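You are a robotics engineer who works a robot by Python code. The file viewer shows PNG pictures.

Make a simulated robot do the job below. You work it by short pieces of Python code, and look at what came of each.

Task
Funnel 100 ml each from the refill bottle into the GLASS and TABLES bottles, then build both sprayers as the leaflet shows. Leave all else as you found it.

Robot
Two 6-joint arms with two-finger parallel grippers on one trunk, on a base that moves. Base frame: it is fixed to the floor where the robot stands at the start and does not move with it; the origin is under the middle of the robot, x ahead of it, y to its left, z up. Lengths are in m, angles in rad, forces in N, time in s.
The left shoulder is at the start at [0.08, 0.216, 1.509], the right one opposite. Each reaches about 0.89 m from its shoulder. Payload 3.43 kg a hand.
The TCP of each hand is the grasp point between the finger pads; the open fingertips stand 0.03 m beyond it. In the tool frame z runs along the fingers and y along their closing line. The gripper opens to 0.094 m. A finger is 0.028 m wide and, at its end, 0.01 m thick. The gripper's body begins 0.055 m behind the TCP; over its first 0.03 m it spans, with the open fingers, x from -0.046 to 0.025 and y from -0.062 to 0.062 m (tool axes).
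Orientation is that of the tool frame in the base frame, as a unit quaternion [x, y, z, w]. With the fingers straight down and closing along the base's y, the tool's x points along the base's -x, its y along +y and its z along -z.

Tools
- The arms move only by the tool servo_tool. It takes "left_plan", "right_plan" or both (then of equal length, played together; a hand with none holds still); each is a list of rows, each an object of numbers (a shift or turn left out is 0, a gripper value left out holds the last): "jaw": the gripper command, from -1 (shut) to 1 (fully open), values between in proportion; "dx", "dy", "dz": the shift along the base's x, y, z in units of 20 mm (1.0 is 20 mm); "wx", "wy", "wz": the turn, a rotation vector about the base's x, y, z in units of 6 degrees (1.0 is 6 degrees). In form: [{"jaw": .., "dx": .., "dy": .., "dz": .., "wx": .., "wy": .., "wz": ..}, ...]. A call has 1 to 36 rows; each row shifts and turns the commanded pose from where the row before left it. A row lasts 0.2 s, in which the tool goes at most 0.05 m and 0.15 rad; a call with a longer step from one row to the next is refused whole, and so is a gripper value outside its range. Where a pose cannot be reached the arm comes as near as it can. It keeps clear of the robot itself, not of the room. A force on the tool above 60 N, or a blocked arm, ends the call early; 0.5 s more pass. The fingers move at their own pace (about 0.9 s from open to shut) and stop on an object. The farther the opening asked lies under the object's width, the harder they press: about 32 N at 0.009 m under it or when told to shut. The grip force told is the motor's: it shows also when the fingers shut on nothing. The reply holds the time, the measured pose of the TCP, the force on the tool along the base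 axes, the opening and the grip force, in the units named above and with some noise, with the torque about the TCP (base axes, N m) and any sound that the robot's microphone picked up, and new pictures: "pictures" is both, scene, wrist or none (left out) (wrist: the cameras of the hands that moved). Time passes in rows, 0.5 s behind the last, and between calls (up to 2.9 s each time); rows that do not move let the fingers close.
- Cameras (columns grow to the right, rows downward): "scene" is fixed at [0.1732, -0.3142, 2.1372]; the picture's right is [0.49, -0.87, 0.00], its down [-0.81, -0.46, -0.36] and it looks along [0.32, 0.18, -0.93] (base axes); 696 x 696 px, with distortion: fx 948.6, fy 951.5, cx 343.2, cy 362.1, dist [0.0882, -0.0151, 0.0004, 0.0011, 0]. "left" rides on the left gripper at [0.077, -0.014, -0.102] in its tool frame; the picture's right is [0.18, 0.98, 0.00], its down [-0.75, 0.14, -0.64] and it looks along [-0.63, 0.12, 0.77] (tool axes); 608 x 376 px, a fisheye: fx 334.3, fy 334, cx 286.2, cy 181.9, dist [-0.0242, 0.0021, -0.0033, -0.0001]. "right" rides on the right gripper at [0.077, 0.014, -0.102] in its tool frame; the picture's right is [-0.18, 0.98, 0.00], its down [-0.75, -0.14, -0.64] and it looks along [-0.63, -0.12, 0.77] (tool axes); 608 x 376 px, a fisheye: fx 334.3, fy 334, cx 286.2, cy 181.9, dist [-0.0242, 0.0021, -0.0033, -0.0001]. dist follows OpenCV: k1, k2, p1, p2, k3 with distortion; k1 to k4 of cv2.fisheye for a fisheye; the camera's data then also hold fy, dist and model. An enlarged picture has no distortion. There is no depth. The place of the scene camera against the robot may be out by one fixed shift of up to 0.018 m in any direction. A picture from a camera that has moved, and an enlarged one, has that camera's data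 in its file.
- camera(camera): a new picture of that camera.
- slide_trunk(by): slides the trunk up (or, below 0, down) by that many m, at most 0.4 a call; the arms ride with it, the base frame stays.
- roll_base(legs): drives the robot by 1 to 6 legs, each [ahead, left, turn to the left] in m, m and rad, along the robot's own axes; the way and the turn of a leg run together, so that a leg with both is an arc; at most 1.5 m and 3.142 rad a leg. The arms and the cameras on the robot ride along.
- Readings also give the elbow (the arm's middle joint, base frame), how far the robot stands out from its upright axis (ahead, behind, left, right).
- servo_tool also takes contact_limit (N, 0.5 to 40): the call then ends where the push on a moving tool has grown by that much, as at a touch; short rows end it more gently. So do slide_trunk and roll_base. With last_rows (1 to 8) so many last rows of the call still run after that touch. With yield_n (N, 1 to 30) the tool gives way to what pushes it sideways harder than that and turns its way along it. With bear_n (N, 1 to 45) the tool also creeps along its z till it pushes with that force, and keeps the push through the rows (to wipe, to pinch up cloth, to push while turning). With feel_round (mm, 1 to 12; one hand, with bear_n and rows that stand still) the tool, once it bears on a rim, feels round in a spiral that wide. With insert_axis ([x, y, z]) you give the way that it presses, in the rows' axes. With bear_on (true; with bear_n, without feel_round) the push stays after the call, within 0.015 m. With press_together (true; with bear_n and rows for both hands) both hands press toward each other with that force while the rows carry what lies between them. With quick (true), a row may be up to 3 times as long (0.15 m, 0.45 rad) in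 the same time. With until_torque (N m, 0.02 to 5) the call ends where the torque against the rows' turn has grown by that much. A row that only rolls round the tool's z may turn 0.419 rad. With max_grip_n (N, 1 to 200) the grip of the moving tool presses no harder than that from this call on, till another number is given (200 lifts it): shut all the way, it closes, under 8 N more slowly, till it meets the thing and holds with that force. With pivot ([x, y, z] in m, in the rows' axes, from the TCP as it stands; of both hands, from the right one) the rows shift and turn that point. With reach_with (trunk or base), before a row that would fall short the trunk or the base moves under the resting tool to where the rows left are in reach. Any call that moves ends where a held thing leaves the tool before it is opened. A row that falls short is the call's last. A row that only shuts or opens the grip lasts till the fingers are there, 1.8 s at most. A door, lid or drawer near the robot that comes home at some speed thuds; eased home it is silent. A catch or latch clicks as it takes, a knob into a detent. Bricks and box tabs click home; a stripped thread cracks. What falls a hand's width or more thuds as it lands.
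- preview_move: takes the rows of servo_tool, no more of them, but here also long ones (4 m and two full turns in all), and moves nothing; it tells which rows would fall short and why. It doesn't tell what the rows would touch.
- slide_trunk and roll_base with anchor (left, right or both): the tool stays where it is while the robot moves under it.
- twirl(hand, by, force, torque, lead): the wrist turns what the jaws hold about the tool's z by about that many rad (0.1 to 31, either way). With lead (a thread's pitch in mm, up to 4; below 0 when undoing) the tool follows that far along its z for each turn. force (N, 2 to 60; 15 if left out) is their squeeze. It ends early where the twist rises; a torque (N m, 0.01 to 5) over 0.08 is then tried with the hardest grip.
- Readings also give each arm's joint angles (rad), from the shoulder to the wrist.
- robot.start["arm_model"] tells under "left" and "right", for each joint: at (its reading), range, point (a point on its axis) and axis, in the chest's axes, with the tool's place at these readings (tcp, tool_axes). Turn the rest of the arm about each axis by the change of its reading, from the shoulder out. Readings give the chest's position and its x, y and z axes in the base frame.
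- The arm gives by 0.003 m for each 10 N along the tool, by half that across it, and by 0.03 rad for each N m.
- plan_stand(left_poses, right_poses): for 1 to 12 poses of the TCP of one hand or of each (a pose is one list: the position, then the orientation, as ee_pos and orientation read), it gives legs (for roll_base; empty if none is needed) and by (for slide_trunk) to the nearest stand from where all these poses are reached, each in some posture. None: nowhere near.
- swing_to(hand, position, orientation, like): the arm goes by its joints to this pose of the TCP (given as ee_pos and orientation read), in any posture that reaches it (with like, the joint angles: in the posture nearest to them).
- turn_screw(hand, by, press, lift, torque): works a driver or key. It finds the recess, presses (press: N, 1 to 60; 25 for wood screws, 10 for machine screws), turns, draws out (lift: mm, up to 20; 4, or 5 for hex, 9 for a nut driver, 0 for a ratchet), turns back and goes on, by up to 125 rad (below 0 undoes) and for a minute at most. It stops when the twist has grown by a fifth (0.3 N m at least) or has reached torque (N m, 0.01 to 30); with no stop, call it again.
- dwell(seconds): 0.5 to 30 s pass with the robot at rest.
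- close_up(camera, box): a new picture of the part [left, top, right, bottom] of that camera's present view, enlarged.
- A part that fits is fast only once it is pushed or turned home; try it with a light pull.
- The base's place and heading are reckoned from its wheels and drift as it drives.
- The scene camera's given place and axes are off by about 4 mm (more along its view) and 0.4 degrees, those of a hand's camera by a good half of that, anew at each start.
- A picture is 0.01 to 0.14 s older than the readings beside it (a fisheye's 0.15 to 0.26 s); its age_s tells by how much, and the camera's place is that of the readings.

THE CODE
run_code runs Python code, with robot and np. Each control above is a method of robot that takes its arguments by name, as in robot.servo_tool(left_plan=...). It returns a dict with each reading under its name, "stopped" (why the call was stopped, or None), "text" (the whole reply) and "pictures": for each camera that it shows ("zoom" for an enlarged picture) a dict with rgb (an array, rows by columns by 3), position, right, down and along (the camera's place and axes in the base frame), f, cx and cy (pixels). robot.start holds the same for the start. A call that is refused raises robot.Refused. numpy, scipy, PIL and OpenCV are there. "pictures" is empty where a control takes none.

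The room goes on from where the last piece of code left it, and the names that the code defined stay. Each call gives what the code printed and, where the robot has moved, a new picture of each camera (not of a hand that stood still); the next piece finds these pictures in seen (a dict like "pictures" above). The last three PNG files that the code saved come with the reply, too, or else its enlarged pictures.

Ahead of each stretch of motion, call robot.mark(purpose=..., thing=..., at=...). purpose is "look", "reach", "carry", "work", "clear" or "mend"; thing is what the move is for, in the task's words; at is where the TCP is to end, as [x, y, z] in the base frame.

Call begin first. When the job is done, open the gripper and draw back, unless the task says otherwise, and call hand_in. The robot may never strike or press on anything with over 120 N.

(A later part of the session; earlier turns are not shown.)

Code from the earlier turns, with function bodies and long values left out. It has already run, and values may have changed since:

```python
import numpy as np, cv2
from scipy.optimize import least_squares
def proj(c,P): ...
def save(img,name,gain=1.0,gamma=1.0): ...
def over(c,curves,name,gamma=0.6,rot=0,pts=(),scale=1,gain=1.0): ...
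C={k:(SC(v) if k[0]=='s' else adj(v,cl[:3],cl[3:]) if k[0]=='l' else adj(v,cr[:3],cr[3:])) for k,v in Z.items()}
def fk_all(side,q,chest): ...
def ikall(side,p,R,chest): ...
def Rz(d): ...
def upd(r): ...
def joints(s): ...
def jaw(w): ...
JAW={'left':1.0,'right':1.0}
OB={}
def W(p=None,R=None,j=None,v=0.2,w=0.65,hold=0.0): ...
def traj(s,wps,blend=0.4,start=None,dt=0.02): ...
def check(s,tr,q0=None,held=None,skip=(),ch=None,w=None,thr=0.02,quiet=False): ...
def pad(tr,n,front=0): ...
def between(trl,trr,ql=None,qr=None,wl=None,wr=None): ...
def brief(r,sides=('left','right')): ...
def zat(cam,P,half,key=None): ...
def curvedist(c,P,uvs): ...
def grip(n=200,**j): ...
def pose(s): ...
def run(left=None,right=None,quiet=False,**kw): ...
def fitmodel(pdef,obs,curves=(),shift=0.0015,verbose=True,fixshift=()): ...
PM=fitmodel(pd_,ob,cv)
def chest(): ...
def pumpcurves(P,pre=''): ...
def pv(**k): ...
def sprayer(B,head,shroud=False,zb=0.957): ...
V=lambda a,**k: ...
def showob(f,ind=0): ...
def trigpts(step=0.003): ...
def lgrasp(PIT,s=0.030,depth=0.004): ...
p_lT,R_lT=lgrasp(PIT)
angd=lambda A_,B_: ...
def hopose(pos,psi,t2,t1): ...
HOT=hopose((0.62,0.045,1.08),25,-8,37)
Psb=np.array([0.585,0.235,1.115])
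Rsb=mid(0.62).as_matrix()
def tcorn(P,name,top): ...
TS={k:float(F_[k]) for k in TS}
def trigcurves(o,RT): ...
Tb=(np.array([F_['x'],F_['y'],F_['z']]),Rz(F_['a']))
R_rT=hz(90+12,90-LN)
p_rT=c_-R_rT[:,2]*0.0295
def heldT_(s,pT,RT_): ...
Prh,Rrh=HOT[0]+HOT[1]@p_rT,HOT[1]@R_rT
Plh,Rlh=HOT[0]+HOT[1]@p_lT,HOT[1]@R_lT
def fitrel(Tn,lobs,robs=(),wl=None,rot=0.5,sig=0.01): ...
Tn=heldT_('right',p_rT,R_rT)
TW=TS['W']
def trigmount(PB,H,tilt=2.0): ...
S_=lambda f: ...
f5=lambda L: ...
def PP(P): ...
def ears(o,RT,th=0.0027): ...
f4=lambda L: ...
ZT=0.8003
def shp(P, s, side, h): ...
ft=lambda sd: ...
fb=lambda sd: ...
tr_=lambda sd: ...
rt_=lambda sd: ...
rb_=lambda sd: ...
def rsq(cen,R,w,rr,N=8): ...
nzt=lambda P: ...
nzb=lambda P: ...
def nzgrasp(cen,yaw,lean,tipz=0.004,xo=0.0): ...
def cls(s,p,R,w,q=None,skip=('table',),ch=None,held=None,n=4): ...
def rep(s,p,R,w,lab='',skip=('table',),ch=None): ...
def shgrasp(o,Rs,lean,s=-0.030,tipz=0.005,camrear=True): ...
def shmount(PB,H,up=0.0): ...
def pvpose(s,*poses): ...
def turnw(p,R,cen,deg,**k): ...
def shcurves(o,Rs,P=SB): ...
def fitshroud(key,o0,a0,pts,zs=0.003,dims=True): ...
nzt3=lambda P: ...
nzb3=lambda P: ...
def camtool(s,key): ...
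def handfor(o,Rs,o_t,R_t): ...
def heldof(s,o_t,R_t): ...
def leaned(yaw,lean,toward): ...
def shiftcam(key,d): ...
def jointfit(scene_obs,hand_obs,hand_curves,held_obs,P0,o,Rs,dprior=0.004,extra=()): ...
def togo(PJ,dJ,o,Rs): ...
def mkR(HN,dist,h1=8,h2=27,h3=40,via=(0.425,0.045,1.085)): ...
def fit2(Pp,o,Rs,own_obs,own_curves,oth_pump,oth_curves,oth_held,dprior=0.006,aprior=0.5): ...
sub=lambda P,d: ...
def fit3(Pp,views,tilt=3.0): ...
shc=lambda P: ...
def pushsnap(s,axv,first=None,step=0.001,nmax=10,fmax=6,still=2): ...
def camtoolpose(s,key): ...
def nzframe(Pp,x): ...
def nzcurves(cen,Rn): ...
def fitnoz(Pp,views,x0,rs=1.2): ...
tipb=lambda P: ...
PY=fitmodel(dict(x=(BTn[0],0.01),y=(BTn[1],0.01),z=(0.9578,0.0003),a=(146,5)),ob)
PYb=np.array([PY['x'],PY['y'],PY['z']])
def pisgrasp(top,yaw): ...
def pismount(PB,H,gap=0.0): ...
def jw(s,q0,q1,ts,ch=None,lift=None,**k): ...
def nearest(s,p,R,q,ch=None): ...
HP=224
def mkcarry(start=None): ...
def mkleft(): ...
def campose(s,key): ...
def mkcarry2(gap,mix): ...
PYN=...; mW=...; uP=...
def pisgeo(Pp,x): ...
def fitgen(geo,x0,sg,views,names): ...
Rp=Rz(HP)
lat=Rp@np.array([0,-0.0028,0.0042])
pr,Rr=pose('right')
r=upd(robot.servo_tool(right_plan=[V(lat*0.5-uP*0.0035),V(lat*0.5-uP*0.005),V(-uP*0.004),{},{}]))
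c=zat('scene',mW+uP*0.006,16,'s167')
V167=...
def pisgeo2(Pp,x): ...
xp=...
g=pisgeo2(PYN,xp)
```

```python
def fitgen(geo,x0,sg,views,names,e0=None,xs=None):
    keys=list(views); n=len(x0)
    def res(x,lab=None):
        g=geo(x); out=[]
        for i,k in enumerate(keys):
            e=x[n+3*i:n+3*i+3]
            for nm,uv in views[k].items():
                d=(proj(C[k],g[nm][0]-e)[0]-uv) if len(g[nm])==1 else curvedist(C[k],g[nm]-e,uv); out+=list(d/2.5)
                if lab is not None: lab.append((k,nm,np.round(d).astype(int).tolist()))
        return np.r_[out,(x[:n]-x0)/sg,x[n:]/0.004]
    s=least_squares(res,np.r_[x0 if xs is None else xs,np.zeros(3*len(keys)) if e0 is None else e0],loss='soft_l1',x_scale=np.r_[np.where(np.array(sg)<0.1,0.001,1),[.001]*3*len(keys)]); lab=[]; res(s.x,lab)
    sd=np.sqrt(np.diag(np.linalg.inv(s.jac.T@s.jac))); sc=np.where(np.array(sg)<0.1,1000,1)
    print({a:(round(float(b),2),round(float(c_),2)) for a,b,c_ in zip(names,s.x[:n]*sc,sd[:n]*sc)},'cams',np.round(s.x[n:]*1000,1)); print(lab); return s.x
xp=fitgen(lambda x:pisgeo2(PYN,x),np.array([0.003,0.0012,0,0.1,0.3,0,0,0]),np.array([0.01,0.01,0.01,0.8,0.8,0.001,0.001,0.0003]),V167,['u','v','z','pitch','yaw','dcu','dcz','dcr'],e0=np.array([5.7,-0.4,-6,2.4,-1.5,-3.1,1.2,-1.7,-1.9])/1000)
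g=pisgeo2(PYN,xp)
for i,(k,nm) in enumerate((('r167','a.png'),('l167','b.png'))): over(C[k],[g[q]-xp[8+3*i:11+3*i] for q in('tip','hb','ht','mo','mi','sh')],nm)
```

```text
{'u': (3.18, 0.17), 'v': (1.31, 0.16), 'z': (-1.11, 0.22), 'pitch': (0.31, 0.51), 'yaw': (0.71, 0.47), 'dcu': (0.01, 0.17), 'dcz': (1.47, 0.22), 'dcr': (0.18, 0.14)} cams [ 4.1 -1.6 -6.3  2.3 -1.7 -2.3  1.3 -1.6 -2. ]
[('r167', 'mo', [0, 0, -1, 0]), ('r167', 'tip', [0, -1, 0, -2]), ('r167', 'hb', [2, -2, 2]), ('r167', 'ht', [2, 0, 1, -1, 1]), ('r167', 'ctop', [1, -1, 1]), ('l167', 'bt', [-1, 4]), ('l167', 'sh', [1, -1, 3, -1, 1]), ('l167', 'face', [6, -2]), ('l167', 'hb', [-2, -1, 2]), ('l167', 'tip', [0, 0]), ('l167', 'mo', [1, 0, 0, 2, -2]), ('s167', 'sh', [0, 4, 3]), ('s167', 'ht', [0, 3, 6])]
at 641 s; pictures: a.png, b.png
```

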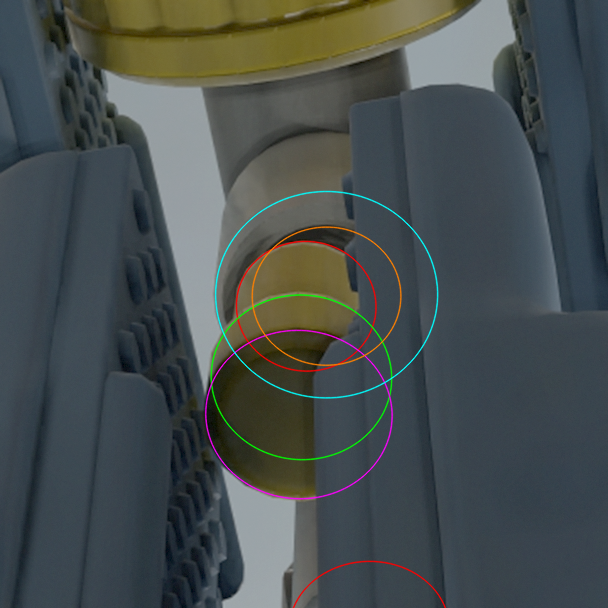

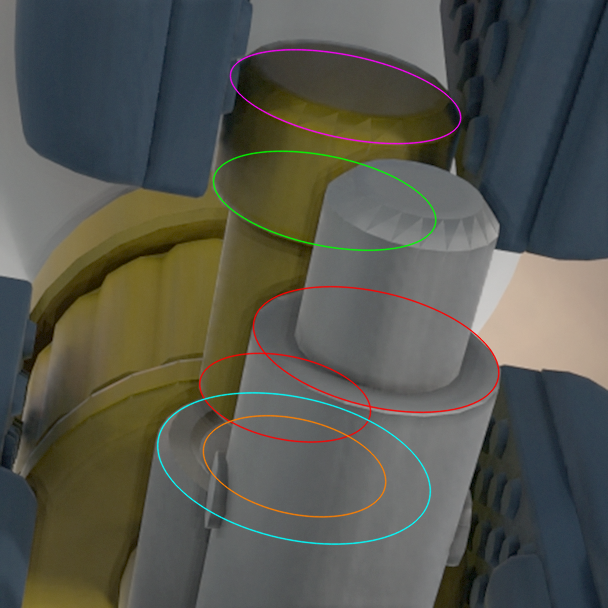

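```python
PM['cz']=0.0402; PM['cr']+=0.0002
lat=Rp@np.array([0,-0.0013,0.0011])
robot.mark(purpose='work',thing='yellow piston: click into the cylinder',at=list(map(float,pose('right')[0]+lat-uP*0.0155)))
r=upd(robot.servo_tool(right_plan=[V(lat-uP*0.0008),V(-uP*0.001),V(-uP*0.0015),V(-uP*0.002),V(-uP*0.003),V(-uP*0.0035),{},{},{}],contact_limit=3)); brief(r,('right',)); print(r.get('heard'),r.get('right_mean force'))
if not r['stopped'] and not r.get('heard'):
    r=pushsnap('right',-uP,step=0.0011,nmax=6,fmax=3)
c=zat('right',mW-xp[8:11]-uP*0.004,30,'r168'); save(c['rgb'],'a.png',gamma=0.55)
c=zat('left',mW+uP*0.002-xp[11:14],50,'l168'); save(c['rgb'],'b.png',gamma=0.55)
```

```text
right p [ 0.4585 -0.0446  0.9985] F [-1.5, 0.4, -1.4] T [-0.04, -0.01, 0.03] w 0.0125 g 3.3 q [-0.29 -0.59  0.    1.77  2.   -0.52 -2.13]
t 642.8 stopped: None | right joints allow a turn about the tool's z of: [5.061, -0.873] | chest [0.1302, -0.0007, 1.5061]
None [-0.48, 0.05, -1.09]
0 tot 1.1 push -0.22 [-0.16  0.48 -0.58] None None
1 tot 2.2 push 0.39 [-0.31 -0.24 -0.97] None None
2 tot 3.3 push 0.54 [-0.2  -0.57 -1.26] None None
3 tot 4.4 push 2.34 [-0.9  -2.44 -0.75] snap None
at 646 s; pictures: scene, right, a.png, b.png
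```

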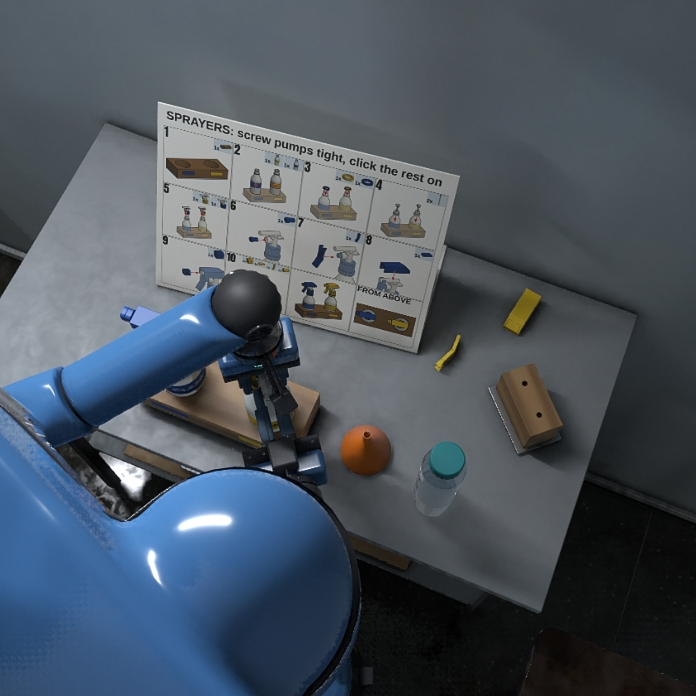

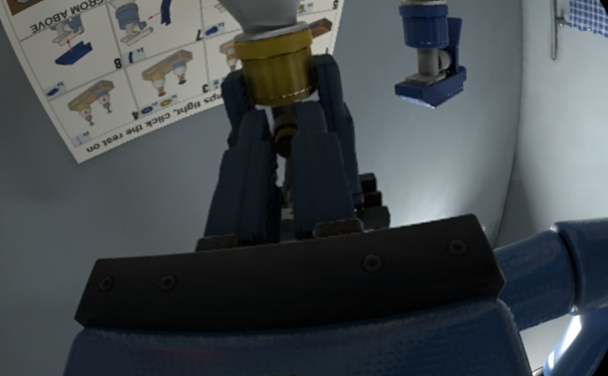

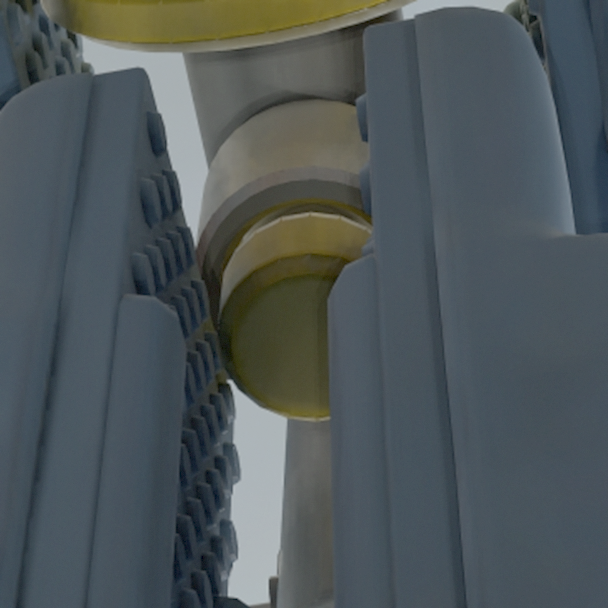

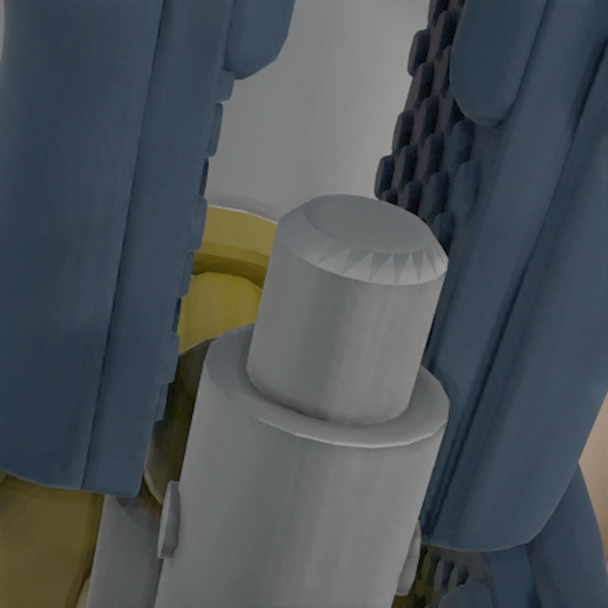

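```python
robot.mark(purpose='work',thing='yellow piston: light pull check',at=list(map(float,pose('right')[0]+uP*0.0016)))
r=pushsnap('right',uP,step=0.0016,nmax=1,still=3)
```

```text
0 tot 1.6 push 1.55 [ 1.6   0.57 -1.41] None None
at 648 s; pictures: scene
```

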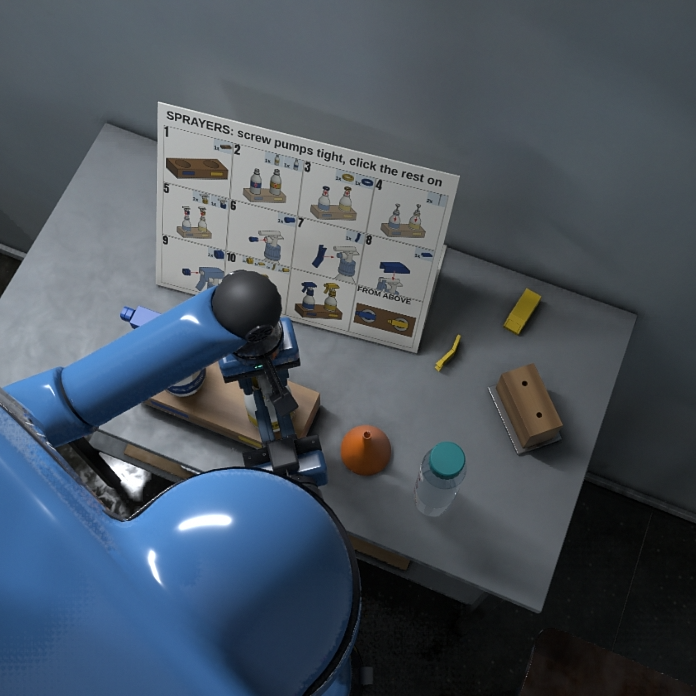

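```python
print('Tb',Tb); print('Tn',Tn); print('p_rT',np.round(p_rT,4),np.round(R_rT,3).tolist()); print('p_lT',np.round(p_lT,4),np.round(R_lT,3).tolist()); print('HOT',HOT); print(Prh,Plh,Psb)
c=zat('scene',np.array([0.715,-0.18,0.81]),28,'s169'); save(c['rgb'],'a.png',gamma=0.8)
c=zat('scene',np.array([0.835,-0.248,0.81]),32,'s170'); save(c['rgb'],'b.png',gamma=0.8)
c=zat('left',np.array([0.715,-0.18,0.81]),30,'l169'); save(c['rgb'],'c.png',gamma=0.7)
```

```text
Tb (array([ 0.7751, -0.1685,  0.81  ]), array([[ 0.9999, -0.017 ,  0.    ],
       [ 0.017 ,  0.9999,  0.    ],
       [ 0.    ,  0.    ,  1.    ]]))
Tn (array([0.5897, 0.0332, 1.0766]), array([[ 0.9339, -0.3338,  0.128 ],
       [ 0.3411,  0.725 , -0.5983],
       [ 0.1069,  0.6024,  0.791 ]]))
p_rT [ 0.0315 -0.0058  0.0264] [[0.201, -0.978, -0.054], [-0.945, -0.208, 0.253], [-0.259, 0.0, -0.966]]
p_lT [0.0162 0.022  0.    ] [[0.883, -0.0, 0.469], [0.469, 0.0, -0.883], [0.0, 1.0, 0.0]]
HOT (array([0.592 , 0.0347, 1.0767]), array([[ 0.9329, -0.3375,  0.1257],
       [ 0.3426,  0.7238, -0.5989],
       [ 0.1111,  0.6018,  0.7909]]))
[0.6266 0.0255 1.0976] [0.5996 0.0562 1.0917] [0.585 0.235 1.115]
at 648 s; pictures: a.png, b.png, c.png
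```

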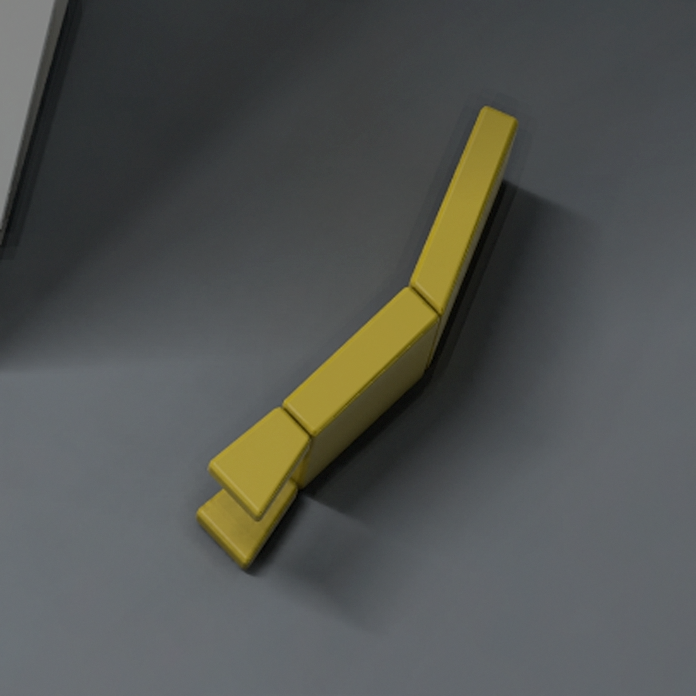

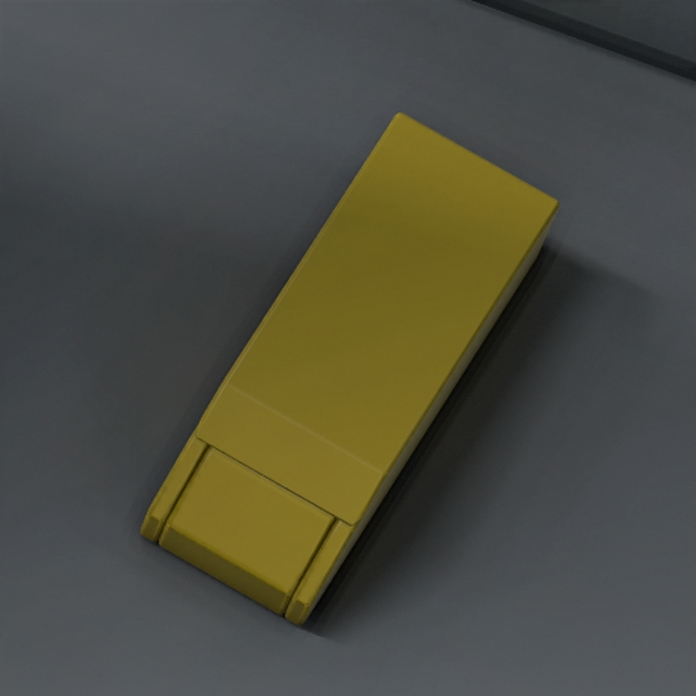

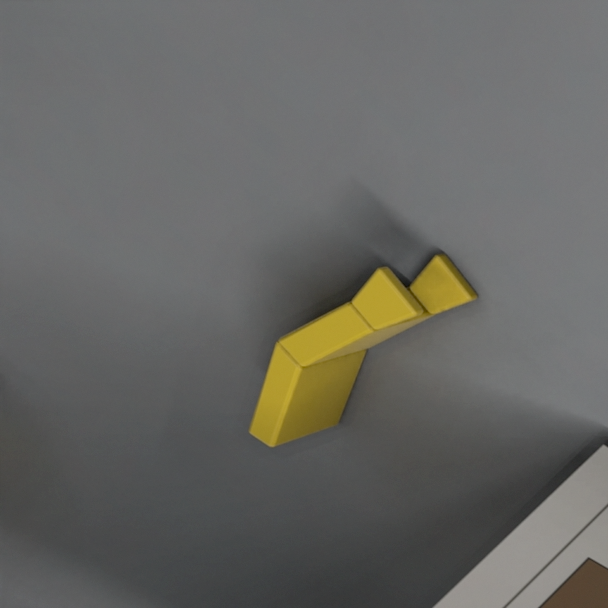

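```python
def tp_(P,n,top): return np.array([P['x'],P['y'],P['z']])+Rz(P['a'])@tcorn(TS,n,top)
ob=[('s169',lambda P,n=n,t=t:tp_(P,n,t),uv) for n,t,uv in (('ef',1,(206,467)),('er',1,(258,521)),('rf',1,(282,406)),('rr',1,(313,435)),('bf',1,(411,286)),('br',1,(441,315)),('tf',1,(483,104)),('tr',1,(519,119)),('er',0,(246,571)),('ef',0,(195,516)),('rr',0,(301,490)),('br',0,(426,372)))]
TY=fitmodel(dict(x=(0.689,0.01),y=(-0.176,0.01),z=(ZT+TW/2,0.0002),a=(-15,10)),ob)
TYo=np.array([TY['x'],TY['y'],TY['z']]); TYR=Rz(TY['a'])
SY=fitshroud('s170',np.array([0.87,-0.25,ZT]),0,[('ft',1,(398,112)),('ft',-1,(559,203)),('tr',1,(230,384)),('tr',-1,(386,473)),('rb',1,(140,537)),('rb',-1,(301,625)),('fb',-1,(545,245))],zs=0.0002)
SYo=np.array([SY['x'],SY['y'],ZT]); SYR=Rz(SY['a'])
Pgt=TYo+TYR@p_rT; Rgt=TYR@R_rT; print(np.round(Pgt,4),np.round(Rgt,2).tolist())
def chdz(dz):
    c=chest(); 
    return (c[0]+np.array([0,0,dz]),c[1]) if isinstance(c,tuple) else c+np.array([0,0,dz])
print(type(chest()),chest())
for dz in (0,-0.03,-0.06,-0.1):
    rep('right',Pgt,Rgt,0.078,f'trigger dz {dz}',ch=chdz(dz))
```

```text
{'x': (0.6889, 0.0001), 'y': (-0.1758, 0.0001), 'z': (0.8096, 0.0002), 'a': (-16.6865, 0.1846)}
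shifts []
[('s169', (206, 467), [1.6, -1.2]), ('s169', (258, 521), [2.4, -6.2]), ('s169', (282, 406), [1.8, 2.0]), ('s169', (313, 435), [-0.2, -0.2]), ('s169', (411, 286), [-3.2, 6.1]), ('s169', (441, 315), [1.5, -1.7]), ('s169', (483, 104), [-0.5, 1.2]), ('s169', (519, 119), [0.8, 0.1]), ('s169', (246, 571), [-0.5, -1.2]), ('s169', (195, 516), [-1.6, 5.3]), ('s169', (301, 490), [-3.6, 0.7]), ('s169', (426, 372), [-0.4, -1.6])]
{'x': (0.8674, 0.0002), 'y': (-0.2502, 0.0002), 'z': (0.8003, 0.0002), 'a': (-3.5997, 0.2106), 'W': (0.0256, 0.0002), 'L': (0.0681, 0.0003), 'Lt': (0.0499, 0.0003)}
shifts []
[('s170', (398, 112), [1.3, -0.7]), ('s170', (559, 203), [0.0, -2.5]), ('s170', (230, 384), [-3.4, -1.2]), ('s170', (386, 473), [1.4, 0.8]), ('s170', (140, 537), [1.5, -0.7]), ('s170', (301, 625), [-0.2, 2.2]), ('s170', (545, 245), [-11.5, 11.3])]
[ 0.7174 -0.1904  0.836 ] [[-0.08, -1.0, 0.02], [-0.96, 0.08, 0.26], [-0.26, 0.0, -0.97]]
<class 'numpy.ndarray'> [0.1271 0.     1.5064]
trigger dz 0 right none
trigger dz -0.03 right [ 0.717 -0.19   0.836] [([0.05, 0.58, 0.0, 0.58, 0.29, -1.17, -1.66], 0.54), ([0.05, 0.58, 0.0, 0.58, -2.86, 1.17, 1.48], 0.01)] [('cam/holder', 25), ('fing/leaflet', 26), ('body/leaflet', 28), ('body/holder', 35)]
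trigger dz -0.06 right [ 0.717 -0.19   0.836] [([0.05, 0.51, 0.0, 0.82, 0.27, -1.32, -1.61], 0.68)] [('cam/holder', 25), ('fing/leaflet', 26), ('body/leaflet', 28), ('body/holder', 35)]
trigger dz -0.1 right [ 0.717 -0.19   0.836] [([0.05, 0.46, 0.0, 1.03, 0.26, -1.48, -1.57], 0.53)] [('cam/holder', 25), ('fing/leaflet', 26), ('body/leaflet', 28), ('arm/refill', 31)]
at 648 s; pictures: none, as the robot has not moved
```

```python
pr,Rr=pose('right')
robot.mark(purpose='clear',thing='yellow piston',at=list(map(float,pr+uP*0.035)))
r=grip(n=200,right=jaw(0.024)); print(r.get('heard'))
c=zat('right',mW-xp[8:11]-uP*0.004,30,'r171'); save(c['rgb'],'a.png',gamma=0.55)
DZT=0.05
Pht=Pgt-Rgt[:,2]*0.045+[0,0,DZT]
pr,Rr=pose('right'); Pb1=pr+uP*0.034+[0,0,0.003]
qa=nearest('right',Pb1,Rr,joints('right')); qb=nearest('right',Pht,Rgt,[0.05,0.5,0,0.85,0.27,-1.35,-1.6]); print(np.round(qa,2),np.round(qb,2))
HT=143; pl,Rl_=pose('left')
for lifts in ([(-0.01,-0.04,0.02),(0,-0.05,0.04),(0,-0.02,0.04)],[(-0.015,-0.06,0.04),(-0.01,-0.07,0.06),(0,-0.03,0.05)]):
    ws=jw('right',qa,qb,(0.2,0.48,0.75),lift=lifts,w=0.72); ws[1]=W(ws[1]['p'],ws[1]['R'],j=jaw(0.078),w=0.72) if isinstance(ws[1],dict) else ws[1]
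    trr=traj('right',[W(Pb1,v=0.1)]+ws+[W(Pht,Rgt,j=jaw(0.078),hold=0.2)],blend=0.4); check('right',trr[2:],thr=0.035,q0=qa); print(pv(right=trr)[:140],len(trr)); print(np.round([t[0] for t in trr[::2]],3).tolist())
    trl=traj('left',[W(pl,Rl_,hold=0.6),turnw(pl,Rl_,pl,HT-HP,w=0.65,hold=0.2)],blend=0); n=max(len(trl),len(trr))-1; between(pad(trl,n),pad(trr,n),wl=0.035)
print(ws[0])
```

```text
right p [ 0.4609 -0.0413  0.9987] F [-0.3, 1.0, 0.7] T [0.02, 0.0, 0.04] w 0.0233 g 0.0 q [-0.31 -0.59  0.    1.77  2.02 -0.51 -2.15]
t 648.5 stopped: None | right joints allow a turn about the tool's z of: [5.061, -0.873] | chest [0.1303, -0.0008, 1.5061]
None
[-0.14 -0.66  0.    1.8   1.92 -0.66 -2.1 ] [ 0.08  0.46  0.    1.    0.26 -1.46 -1.6 ]
right rows 14 ikerr 0.0000@8 margin 0.52 max dq 0.20 q_end [ 0.08  0.46  0.    1.    0.26 -1.46 -1.6 ]
   near: [('cam', 'refill', np.float64(-20.6), 6), ('body', 'refill', np.float64(9.3), 6), ('fing', 'yspray', np.float64(15.3), 4), ('fing', 'tables', np.float64(19.1), 4), ('arm', 'refill', np.float64(23.3), 6), ('fing', 'leaflet', np.float64(25.4), 11)]
ok 17
[[0.455, -0.04, 1.001], [0.442, -0.053, 1.002], [0.457, -0.072, 0.994], [0.512, -0.083, 0.975], [0.574, -0.096, 0.957], [0.629, -0.116, 0.944], [0.675, -0.155, 0.935], [0.711, -0.196, 0.93], [0.716, -0.202, 0.929]]
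   between arms (np.float64(0.0064), 6, 'fing', 'fing')
right rows 14 ikerr 0.0000@6 margin 0.51 max dq 0.26 q_end [ 0.08  0.46  0.    1.    0.26 -1.46 -1.6 ]
   near: [('cam', 'refill', np.float64(-23.5), 6), ('body', 'refill', np.float64(13.0), 6), ('fing', 'leaflet', np.float64(29.0), 11), ('fing', 'yspray', np.float64(31.7), 0)]
ok 17
[[0.455, -0.04, 1.001], [0.442, -0.053, 1.003], [0.454, -0.083, 1.006], [0.505, -0.103, 0.995], [0.566, -0.115, 0.975], [0.627, -0.129, 0.956], [0.675, -0.161, 0.941], [0.711, -0.197, 0.931], [0.716, -0.202, 0.929]]
   between arms (np.float64(0.0132), 0, 'fing', 'fing')
{'p': array([ 0.4693, -0.0972,  1.0069]), 'R': array([[-0.0149, -0.8254,  0.5644],
       [-0.2704,  0.5468,  0.7924],
       [-0.9626, -0.1408, -0.2314]]), 'j': None, 'v': 0.2, 'w': 0.72, 'hold': 0.0}
at 649 s; pictures: scene, right, a.png
```

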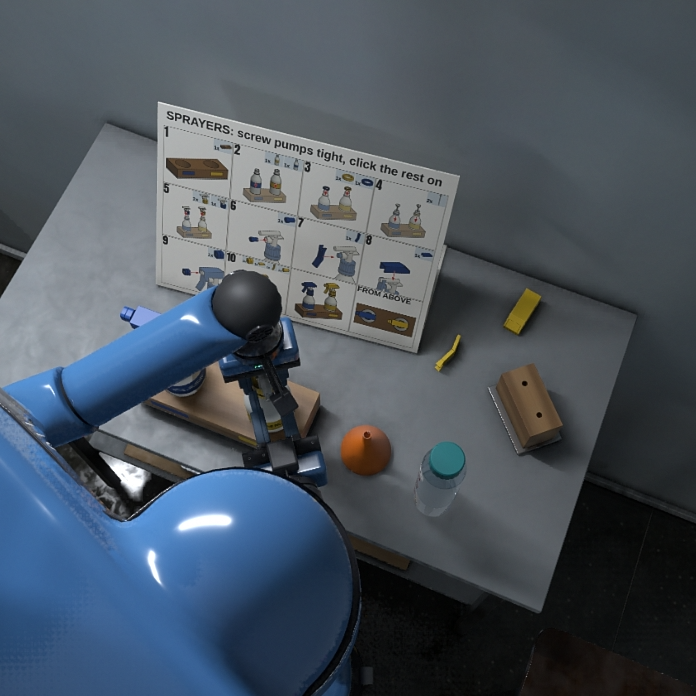

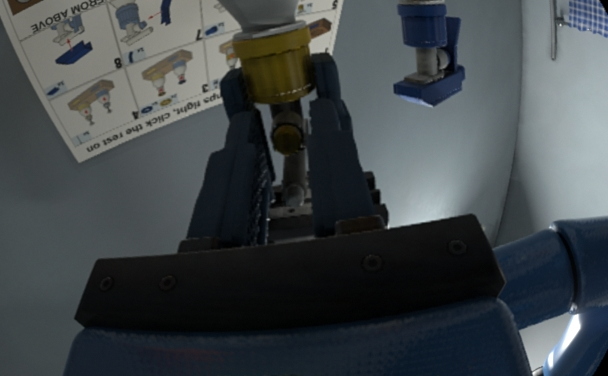

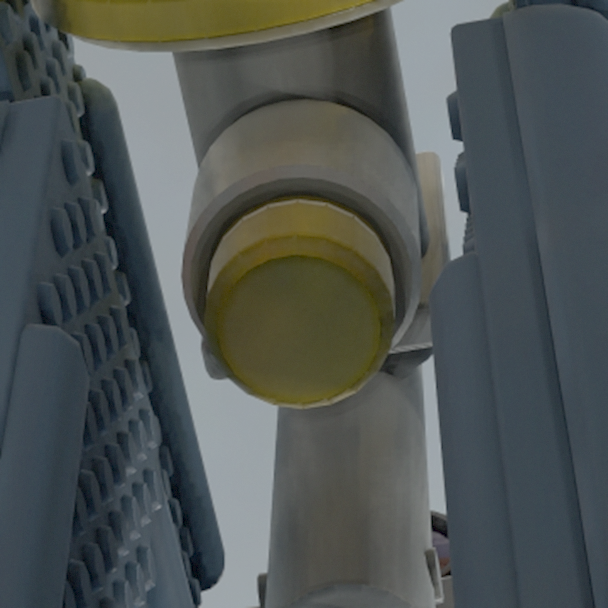

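```python
for lifts in ([(-0.025,-0.06,0.05),(-0.03,-0.075,0.125),(-0.01,-0.04,0.09)],[(-0.03,-0.05,0.06),(-0.04,-0.07,0.14),(-0.02,-0.04,0.11)]):
    ws=jw('right',qa,qb,(0.2,0.48,0.75),lift=lifts,w=0.72); ws[2]['j']=jaw(0.07)
    trr=traj('right',[W(Pb1,v=0.1)]+ws+[W(Pht,Rgt,j=jaw(0.078),hold=0.2)],blend=0.4); check('right',trr[2:],thr=0.04,q0=qa); t=pv(right=trr); print(t[:140],len(trr)); print(np.round([t_[0] for t_ in trr[::2]],3).tolist())
    trl=traj('left',[W(pl,Rl_,hold=0.6),turnw(pl,Rl_,pl,HT-HP,w=0.65,hold=0.2)],blend=0); n=max(len(trl),len(trr))-1; between(pad(trl,n)[2:],pad(trr,n)[2:],wl=0.035)
```

```text
right rows 14 ikerr 0.0000@2 margin 0.44 max dq 0.27 q_end [ 0.08  0.46  0.    1.    0.26 -1.46 -1.6 ]
   near: [('cam', 'refill', np.float64(-7.8), 6), ('fing', 'yspray', np.float64(31.9), 0), ('fing', 'leaflet', np.float64(35.8), 11), ('fing', 'tables', np.float64(37.7), 0)]
ok 17
[[0.455, -0.04, 1.001], [0.442, -0.053, 1.003], [0.448, -0.084, 1.012], [0.492, -0.106, 1.028], [0.549, -0.12, 1.034], [0.614, -0.137, 1.002], [0.669, -0.166, 0.966], [0.71, -0.197, 0.934], [0.716, -0.202, 0.929]]
   between arms (np.float64(0.0265), 4, 'body', 'fing')
right rows 14 ikerr 0.0000@10 margin 0.39 max dq 0.25 q_end [ 0.08  0.46  0.    1.    0.26 -1.46 -1.6 ]
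   near: [('cam', 'refill', np.float64(6.4), 7), ('fing', 'yspray', np.float64(32.4), 0), ('fing', 'tables', np.float64(38.1), 0), ('fing', 'leaflet', np.float64(39.0), 11)]
ok 17
[[0.455, -0.04, 1.001], [0.442, -0.054, 1.003], [0.446, -0.078, 1.018], [0.487, -0.099, 1.041], [0.542, -0.117, 1.049], [0.608, -0.137, 1.018], [0.665, -0.167, 0.976], [0.71, -0.197, 0.936], [0.716, -0.202, 0.929]]
   between arms (np.float64(0.0126), 4, 'body', 'fing')
at 649 s; pictures: scene
```

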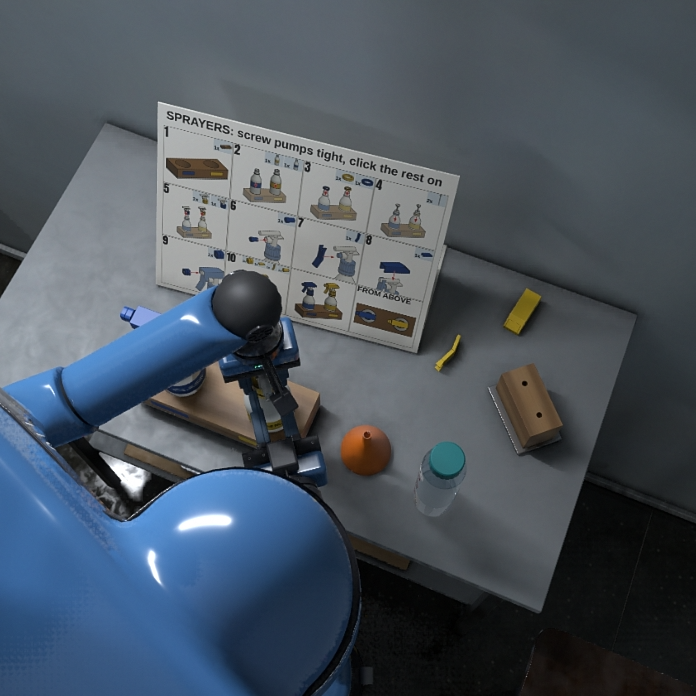

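```python
Rj=lambda s,qa,qb,t:fk_all(s,qa+(qb-qa)*t,chest())[1]
for pts in ([(0.3,(0.44,-0.09,1.01)),(0.65,(0.475,-0.125,1.025)),(0.92,(0.59,-0.15,1.02))],[(0.3,(0.45,-0.095,1.015)),(0.65,(0.49,-0.13,1.03)),(0.95,(0.60,-0.15,1.02))]):
    ws=[W(np.array(P_),Rj('right',qa,qb,t),w=0.72) for t,P_ in pts]; ws[2]['j']=jaw(0.06)
    trr=traj('right',[W(Pb1,v=0.1)]+ws+[W(Pht,Rgt,j=jaw(0.078),hold=0.2)],blend=0.4); check('right',trr[2:],thr=0.04,q0=qa); t=pv(right=trr); print(t[:140],len(trr))
    n=max(len(trl),len(trr))-1; between(pad(trl,n)[2:],pad(trr,n)[2:],wl=0.035)
```

```text
right rows 17 ikerr 0.0000@14 margin 0.23 max dq 0.23 q_end [ 0.08  0.46  0.    1.    0.26 -1.46 -1.6 ]
   near: [('cam', 'refill', np.float64(21.2), 8), ('fing', 'yspray', np.float64(31.5), 0), ('fing', 'tables', np.float64(37.3), 0)]
right hand would fall short: row 6 (row 6: the arm would meet the robot's body; short by 0.003 m and 0.035 rad; another posture of the arm r 20
   between arms (np.float64(0.0314), 0, 'fing', 'fing')
right rows 17 ikerr 0.0000@14 margin 0.21 max dq 0.24 q_end [ 0.08  0.46  0.    1.    0.26 -1.46 -1.6 ]
   near: [('cam', 'refill', np.float64(23.0), 8), ('fing', 'yspray', np.float64(31.9), 0), ('fing', 'tables', np.float64(37.6), 0)]
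ok 20
   between arms (np.float64(0.0318), 0, 'fing', 'fing')
at 649 s; pictures: scene
```

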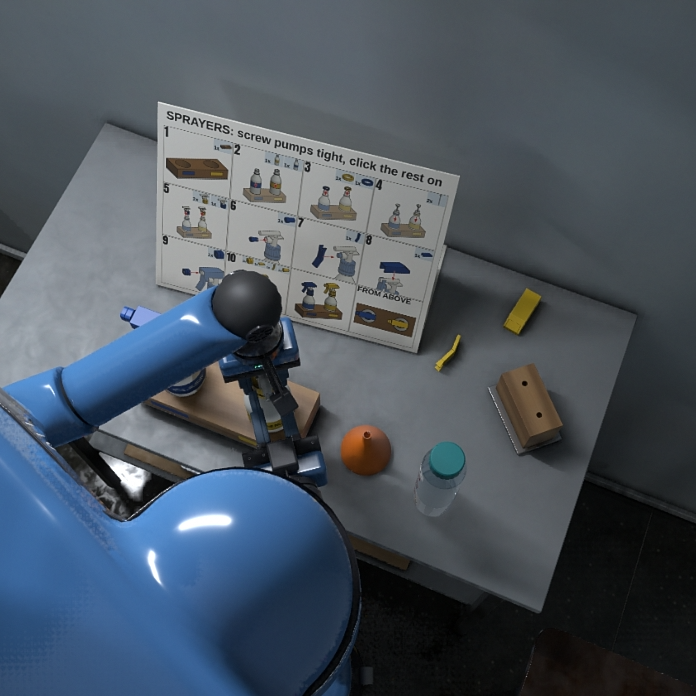

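```python
pts=[(0.3,(0.45,-0.092,1.018)),(0.65,(0.49,-0.122,1.04)),(0.95,(0.60,-0.145,1.025))]
ws=[W(np.array(P_),Rj('right',qa,qb,t),w=0.72) for t,P_ in pts]; ws[2]['j']=jaw(0.06)
trr=traj('right',[W(Pb1,v=0.1)]+ws+[W(Pht,Rgt,j=jaw(0.078),hold=0.2)],blend=0.35); check('right',trr[2:],thr=0.04,q0=qa); t=pv(left=trl,right=trr); print(t[:140],len(trr))
n=max(len(trl),len(trr))-1; between(pad(trl,n)[2:],pad(trr,n)[2:],wl=0.035)
if t=='ok':
    robot.mark(purpose='reach',thing='yellow trigger (right hand); turn the yellow pump (left hand)',at=list(map(float,Pht)))
    r=run(left=trl,right=trr); print(r.get('heard'),r.get('left_mean force'))
    c=zat('right',TYo+TYR@np.array([0.03,0.003,0]),60,'r172'); over(c,trigcurves(TYo,TYR),'a.png')
    pl,Rl_=pose('left'); print(np.round(Rsb,2).tolist(),np.round(Rlh,2).tolist(),[np.round(q,2).tolist() for q in ikall('left',Psb,Rsb,chest())],[np.round(q,2).tolist() for q in ikall('left',Plh,Rlh,chest())])
```

```text
right rows 17 ikerr 0.0000@0 margin 0.20 max dq 0.23 q_end [ 0.08  0.46  0.    1.    0.26 -1.46 -1.6 ]
   near: [('cam', 'refill', np.float64(28.1), 7), ('fing', 'yspray', np.float64(33.6), 0), ('fing', 'tables', np.float64(39.3), 0)]
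ok 20
   between arms (np.float64(0.0307), 4, 'body', 'fing')
left p [ 0.4998 -0.0042  0.9986] F [0.3, -0.5, 0.6] T [0.0, -0.03, 0.01] w 0.0351 g 15.2 q [-0.65  0.03  0.    1.84  0.   -1.87 -0.01]
right p [ 0.7209 -0.2054  0.9283] F [0.1, 0.2, 0.5] T [0.0, -0.02, -0.02] w 0.0782 g 0.0 q [ 0.08  0.47  0.    0.98  0.27 -1.46 -1.61]
t 652.7 stopped: None | left joints allow a turn about the tool's z of: [2.967, -2.967] / right joints allow a turn about the tool's z of: [4.538, -1.396] | chest [0.13, -0.0007, 1.5061]
   left err mm [-1.3 -3.9  1.3] deg [-0.02 -0.21  0.16]
   right err mm [-0.5 -0.6 -0.9] deg [0.32 0.01 0.33]
None None
[[0.03, 0.72, 0.7], [1.0, 0.0, -0.05], [-0.04, 0.7, -0.72]] [[0.67, 0.13, 0.74], [0.64, -0.6, -0.48], [0.38, 0.79, -0.48]] [[0.12, -0.27, 0.0, 2.32, 0.14, -1.3, -1.7]] [[-0.25, -0.29, 0.0, 2.1, 0.4, -0.81, -2.46], [-0.25, -0.29, 0.0, 2.1, -2.74, 0.81, 0.68]]
at 653 s; pictures: scene, right, left, a.png
```

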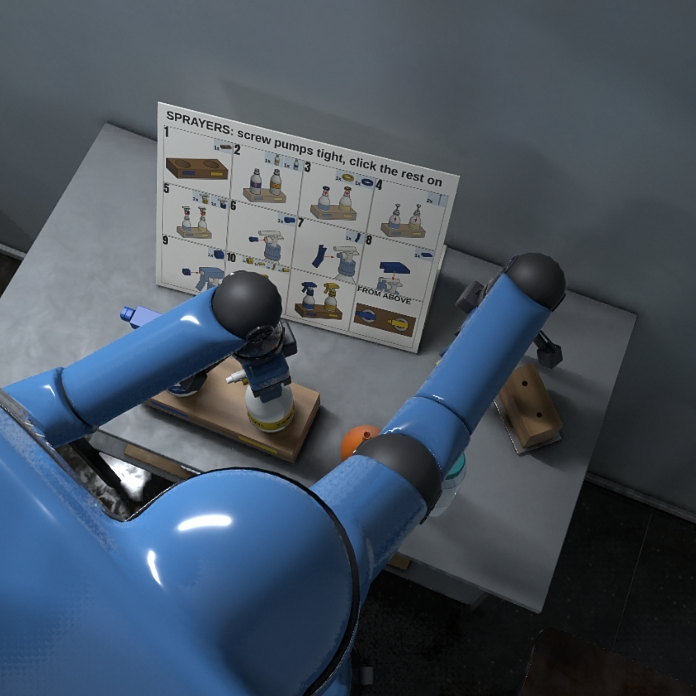

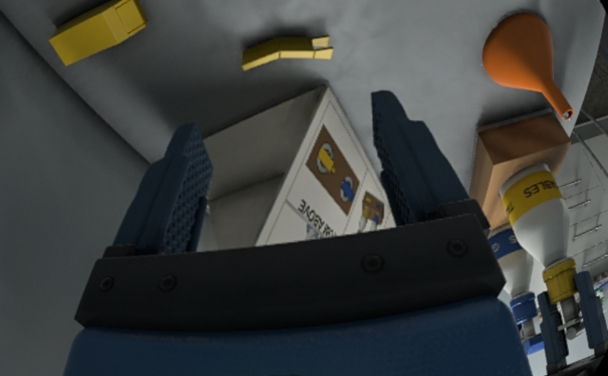

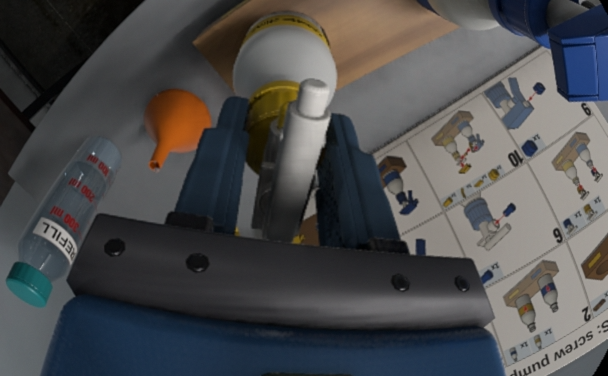

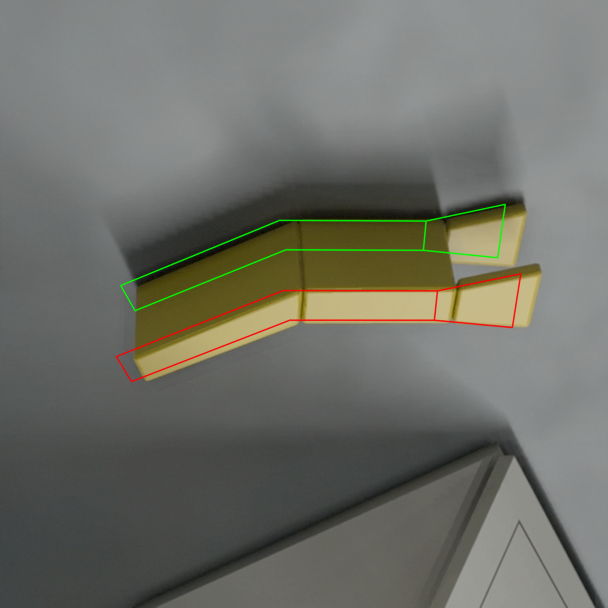

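```python
def fittrig(key,T0,pts,zs=0.002):
    ob=[(key,lambda P,n=n,t=t:tp_(P,n,t),uv) for n,t,uv in pts]
    return fitmodel(dict(x=(T0['x'],0.01),y=(T0['y'],0.01),z=(T0['z'],zs),a=(T0['a'],3)),ob,fixshift=(key,))
TY2=fittrig('r172',TY,(('er',1,(541,265)),('ef',1,(527,327)),('rr',1,(457,286)),('rf',1,(453,322)),('br',1,(302,290)),('bf',1,(303,323)),('tr',1,(135,357)),('tf',1,(147,381)),('er',0,(526,205)),('br',0,(300,221)),('tr',0,(137,284))))
TYo=np.array([TY2['x'],TY2['y'],TY2['z']]); TYR=Rz(TY2['a']); Pgt=TYo+TYR@p_rT; Rgt=TYR@R_rT
OB['yspray']=sprayer(PYb,HT)
Pst=Plh-Rlh[:,2]*0.09+[0,0,0.035]; rep('left',Pst,Rlh,0.045,'standby'); rep('left',Pst-[0,0,DZT],Rlh,0.045,'standby low',ch=chdz(-DZT))
JAW['left']=jaw(0.06); Pu=pl+[-0.005,0.004,0.072]; Ru=leaned(HT-180,10,145)
qa=nearest('left',Pu,Ru,joints('left')); qb=nearest('left',Pst,Rlh,[-0.1,-0.35,0,2.3,0.3,-0.85,-2.3]); print(np.round(qa,2),np.round(qb,2))
ws=jw('left',qa,qb,(0.33,0.66),w=0.73)
trl=traj('left',[W(pl+[0,0,0.035],Rl_,v=0.12),W(Pu,Ru,v=0.12)]+ws+[W(Pst,Rlh,j=jaw(0.045),w=0.73)],blend=0.35); check('left',trl,w=0.06,thr=0.03)
trr=traj('right',[W(Pgt+[0,0,DZT],Rgt,v=0.08)]); print(pv(left=trl,right=trr),len(trl))
```

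```text
{'x': (0.6862, 0.0001), 'y': (-0.1755, 0.0005), 'z': (0.8104, 0.0007), 'a': (-16.7425, 0.2504)}
shifts []
[('r172', (541, 265), [-0.6, 8.6]), ('r172', (527, 327), [4.2, 0.5]), ('r172', (457, 286), [-0.4, 4.6]), ('r172', (453, 322), [0.1, -1.9]), ('r172', (302, 290), [0.1, 0.2]), ('r172', (303, 323), [5.2, -3.1]), ('r172', (135, 357), [-1.3, -0.7]), ('r172', (147, 381), [1.6, 0.5]), ('r172', (526, 205), [-2.2, -1.1]), ('r172', (300, 221), [-2.6, -1.2]), ('r172', (137, 284), [0.2, 1.0])]
standby left [0.533 0.099 1.17 ] [([-0.1, -0.45, 0.0, 2.47, 0.48, -1.05, -2.51], 0.1), ([-0.1, -0.45, 0.0, 2.47, -2.66, 1.05, 0.63], 0.1)] [('fing/bspray', 106), ('body/bspray', 117), ('fing/yspray', 140), ('fing/glass', 160)]
standby low left [0.533 0.099 1.12 ] [([-0.1, -0.45, 0.0, 2.47, 0.48, -1.05, -2.51], 0.1), ([-0.1, -0.45, 0.0, 2.47, -2.66, 1.05, 0.63], 0.1)] [('fing/bspray', 59), ('body/bspray', 67), ('fing/yspray', 109), ('fing/glass', 112)]
[-0.65 -0.02  0.    2.12 -0.01 -1.93  0.  ] [-0.1  -0.45  0.    2.47  0.48 -1.05 -2.51]
left rows 21 ikerr 0.0000@18 margin 0.05 max dq 0.17 q_end [-0.1  -0.45  0.    2.47  0.48 -1.05 -2.51]
   near: [('fing', 'yspray', np.float64(6.6), 0), ('fing', 'tables', np.float64(12.3), 0)]
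ok 22
at 653 s; pictures: scene
```

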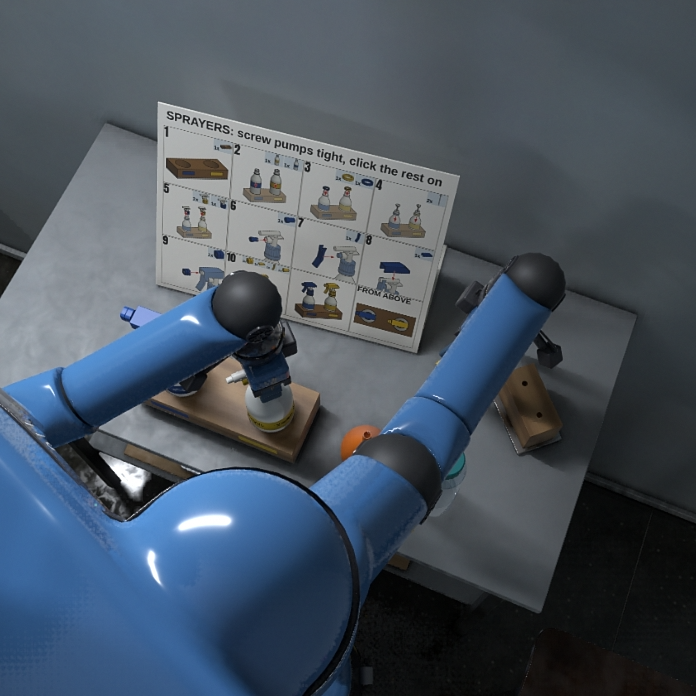

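```python
Pst=Plh-Rlh[:,2]*0.08+[0,0,0.01]; rep('left',Pst-[0,0,DZT],Rlh,0.045,'standby low',ch=chdz(-DZT))
qb=nearest('left',Pst,Rlh,[-0.1,-0.35,0,2.3,0.3,-0.85,-2.3]); ws=jw('left',qa,qb,(0.33,0.66),w=0.73)
robot.mark(purpose='clear',thing='yellow pump collar',at=list(map(float,Pu)))
r=grip(n=200,left=jaw(0.06)); print(r.get('heard'))
trl=traj('left',[W(pl+[0,0,0.035],Rl_,v=0.12),W(Pu,Ru,v=0.12)]+ws+[W(Pst,Rlh,j=jaw(0.045),w=0.73)],blend=0.35); check('left',trl[2:],q0=qa,w=0.06,thr=0.03)
robot.mark(purpose='reach',thing='yellow trigger',at=list(map(float,Pgt)))
r=run(left=trl,right=trr); print(r.get('heard'))
c=zat('right',TYo+TYR@np.array([0.03,0.003,0]),70,'r173'); over(c,trigcurves(TYo,TYR),'a.png')
c=zat('scene',PYb+[0,0,0.04],40,'s173'); PYT=dict(PY); PYT['a']=HT; over(c,pumpcurves(PYT),'b.png')
```

```text
standby low left [0.541 0.094 1.09 ] [([-0.13, -0.46, 0.0, 2.37, 0.49, -0.95, -2.55], 0.19), ([-0.13, -0.46, 0.0, 2.37, -2.65, 0.95, 0.6], 0.19)] [('fing/bspray', 37), ('body/bspray', 37), ('fing/glass', 87), ('body/glass', 90)]
left p [ 0.4987 -0.0038  0.9985] F [-1.1, 0.2, -0.5] T [-0.05, -0.04, -0.01] w 0.0602 g 0.1 q [-0.65  0.03  0.    1.84  0.   -1.87 -0.01]
t 653.4 stopped: None | left joints allow a turn about the tool's z of: [2.967, -2.967] | chest [0.1301, -0.0007, 1.5061]
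None
left rows 19 ikerr 0.0000@16 margin 0.05 max dq 0.18 q_end [-0.13 -0.46  0.    2.37  0.49 -0.95 -2.55]
   near: [('fing', 'yspray', np.float64(7.6), 8), ('fing', 'tables', np.float64(21.8), 0)]
left p [0.5432 0.0934 1.1419] F [0.1, -0.3, -0.8] T [0.03, -0.02, 0.02] w 0.0447 g 0.0 q [-0.14 -0.46  0.    2.39  0.47 -0.95 -2.52]
right p [ 0.7204 -0.1911  0.8841] F [-1.0, -0.6, 0.3] T [-0.03, 0.01, -0.01] w 0.0782 g 0.0 q [ 0.05  0.53  0.    0.75  0.26 -1.28 -1.61]
t 658.1 stopped: None | left joints allow a turn about the tool's z of: [0.349, -5.411] / right joints allow a turn about the tool's z of: [4.538, -1.396] | chest [0.1303, -0.0007, 1.5061]
   left err mm [0.8 0.  0.2] deg [ 0.22 -0.2   0.33]
   right err mm [ 1.7  0.9 -0.8] deg [-0.45  0.32 -0.11]
None
at 658 s; pictures: scene, right, left, a.png, b.png
```

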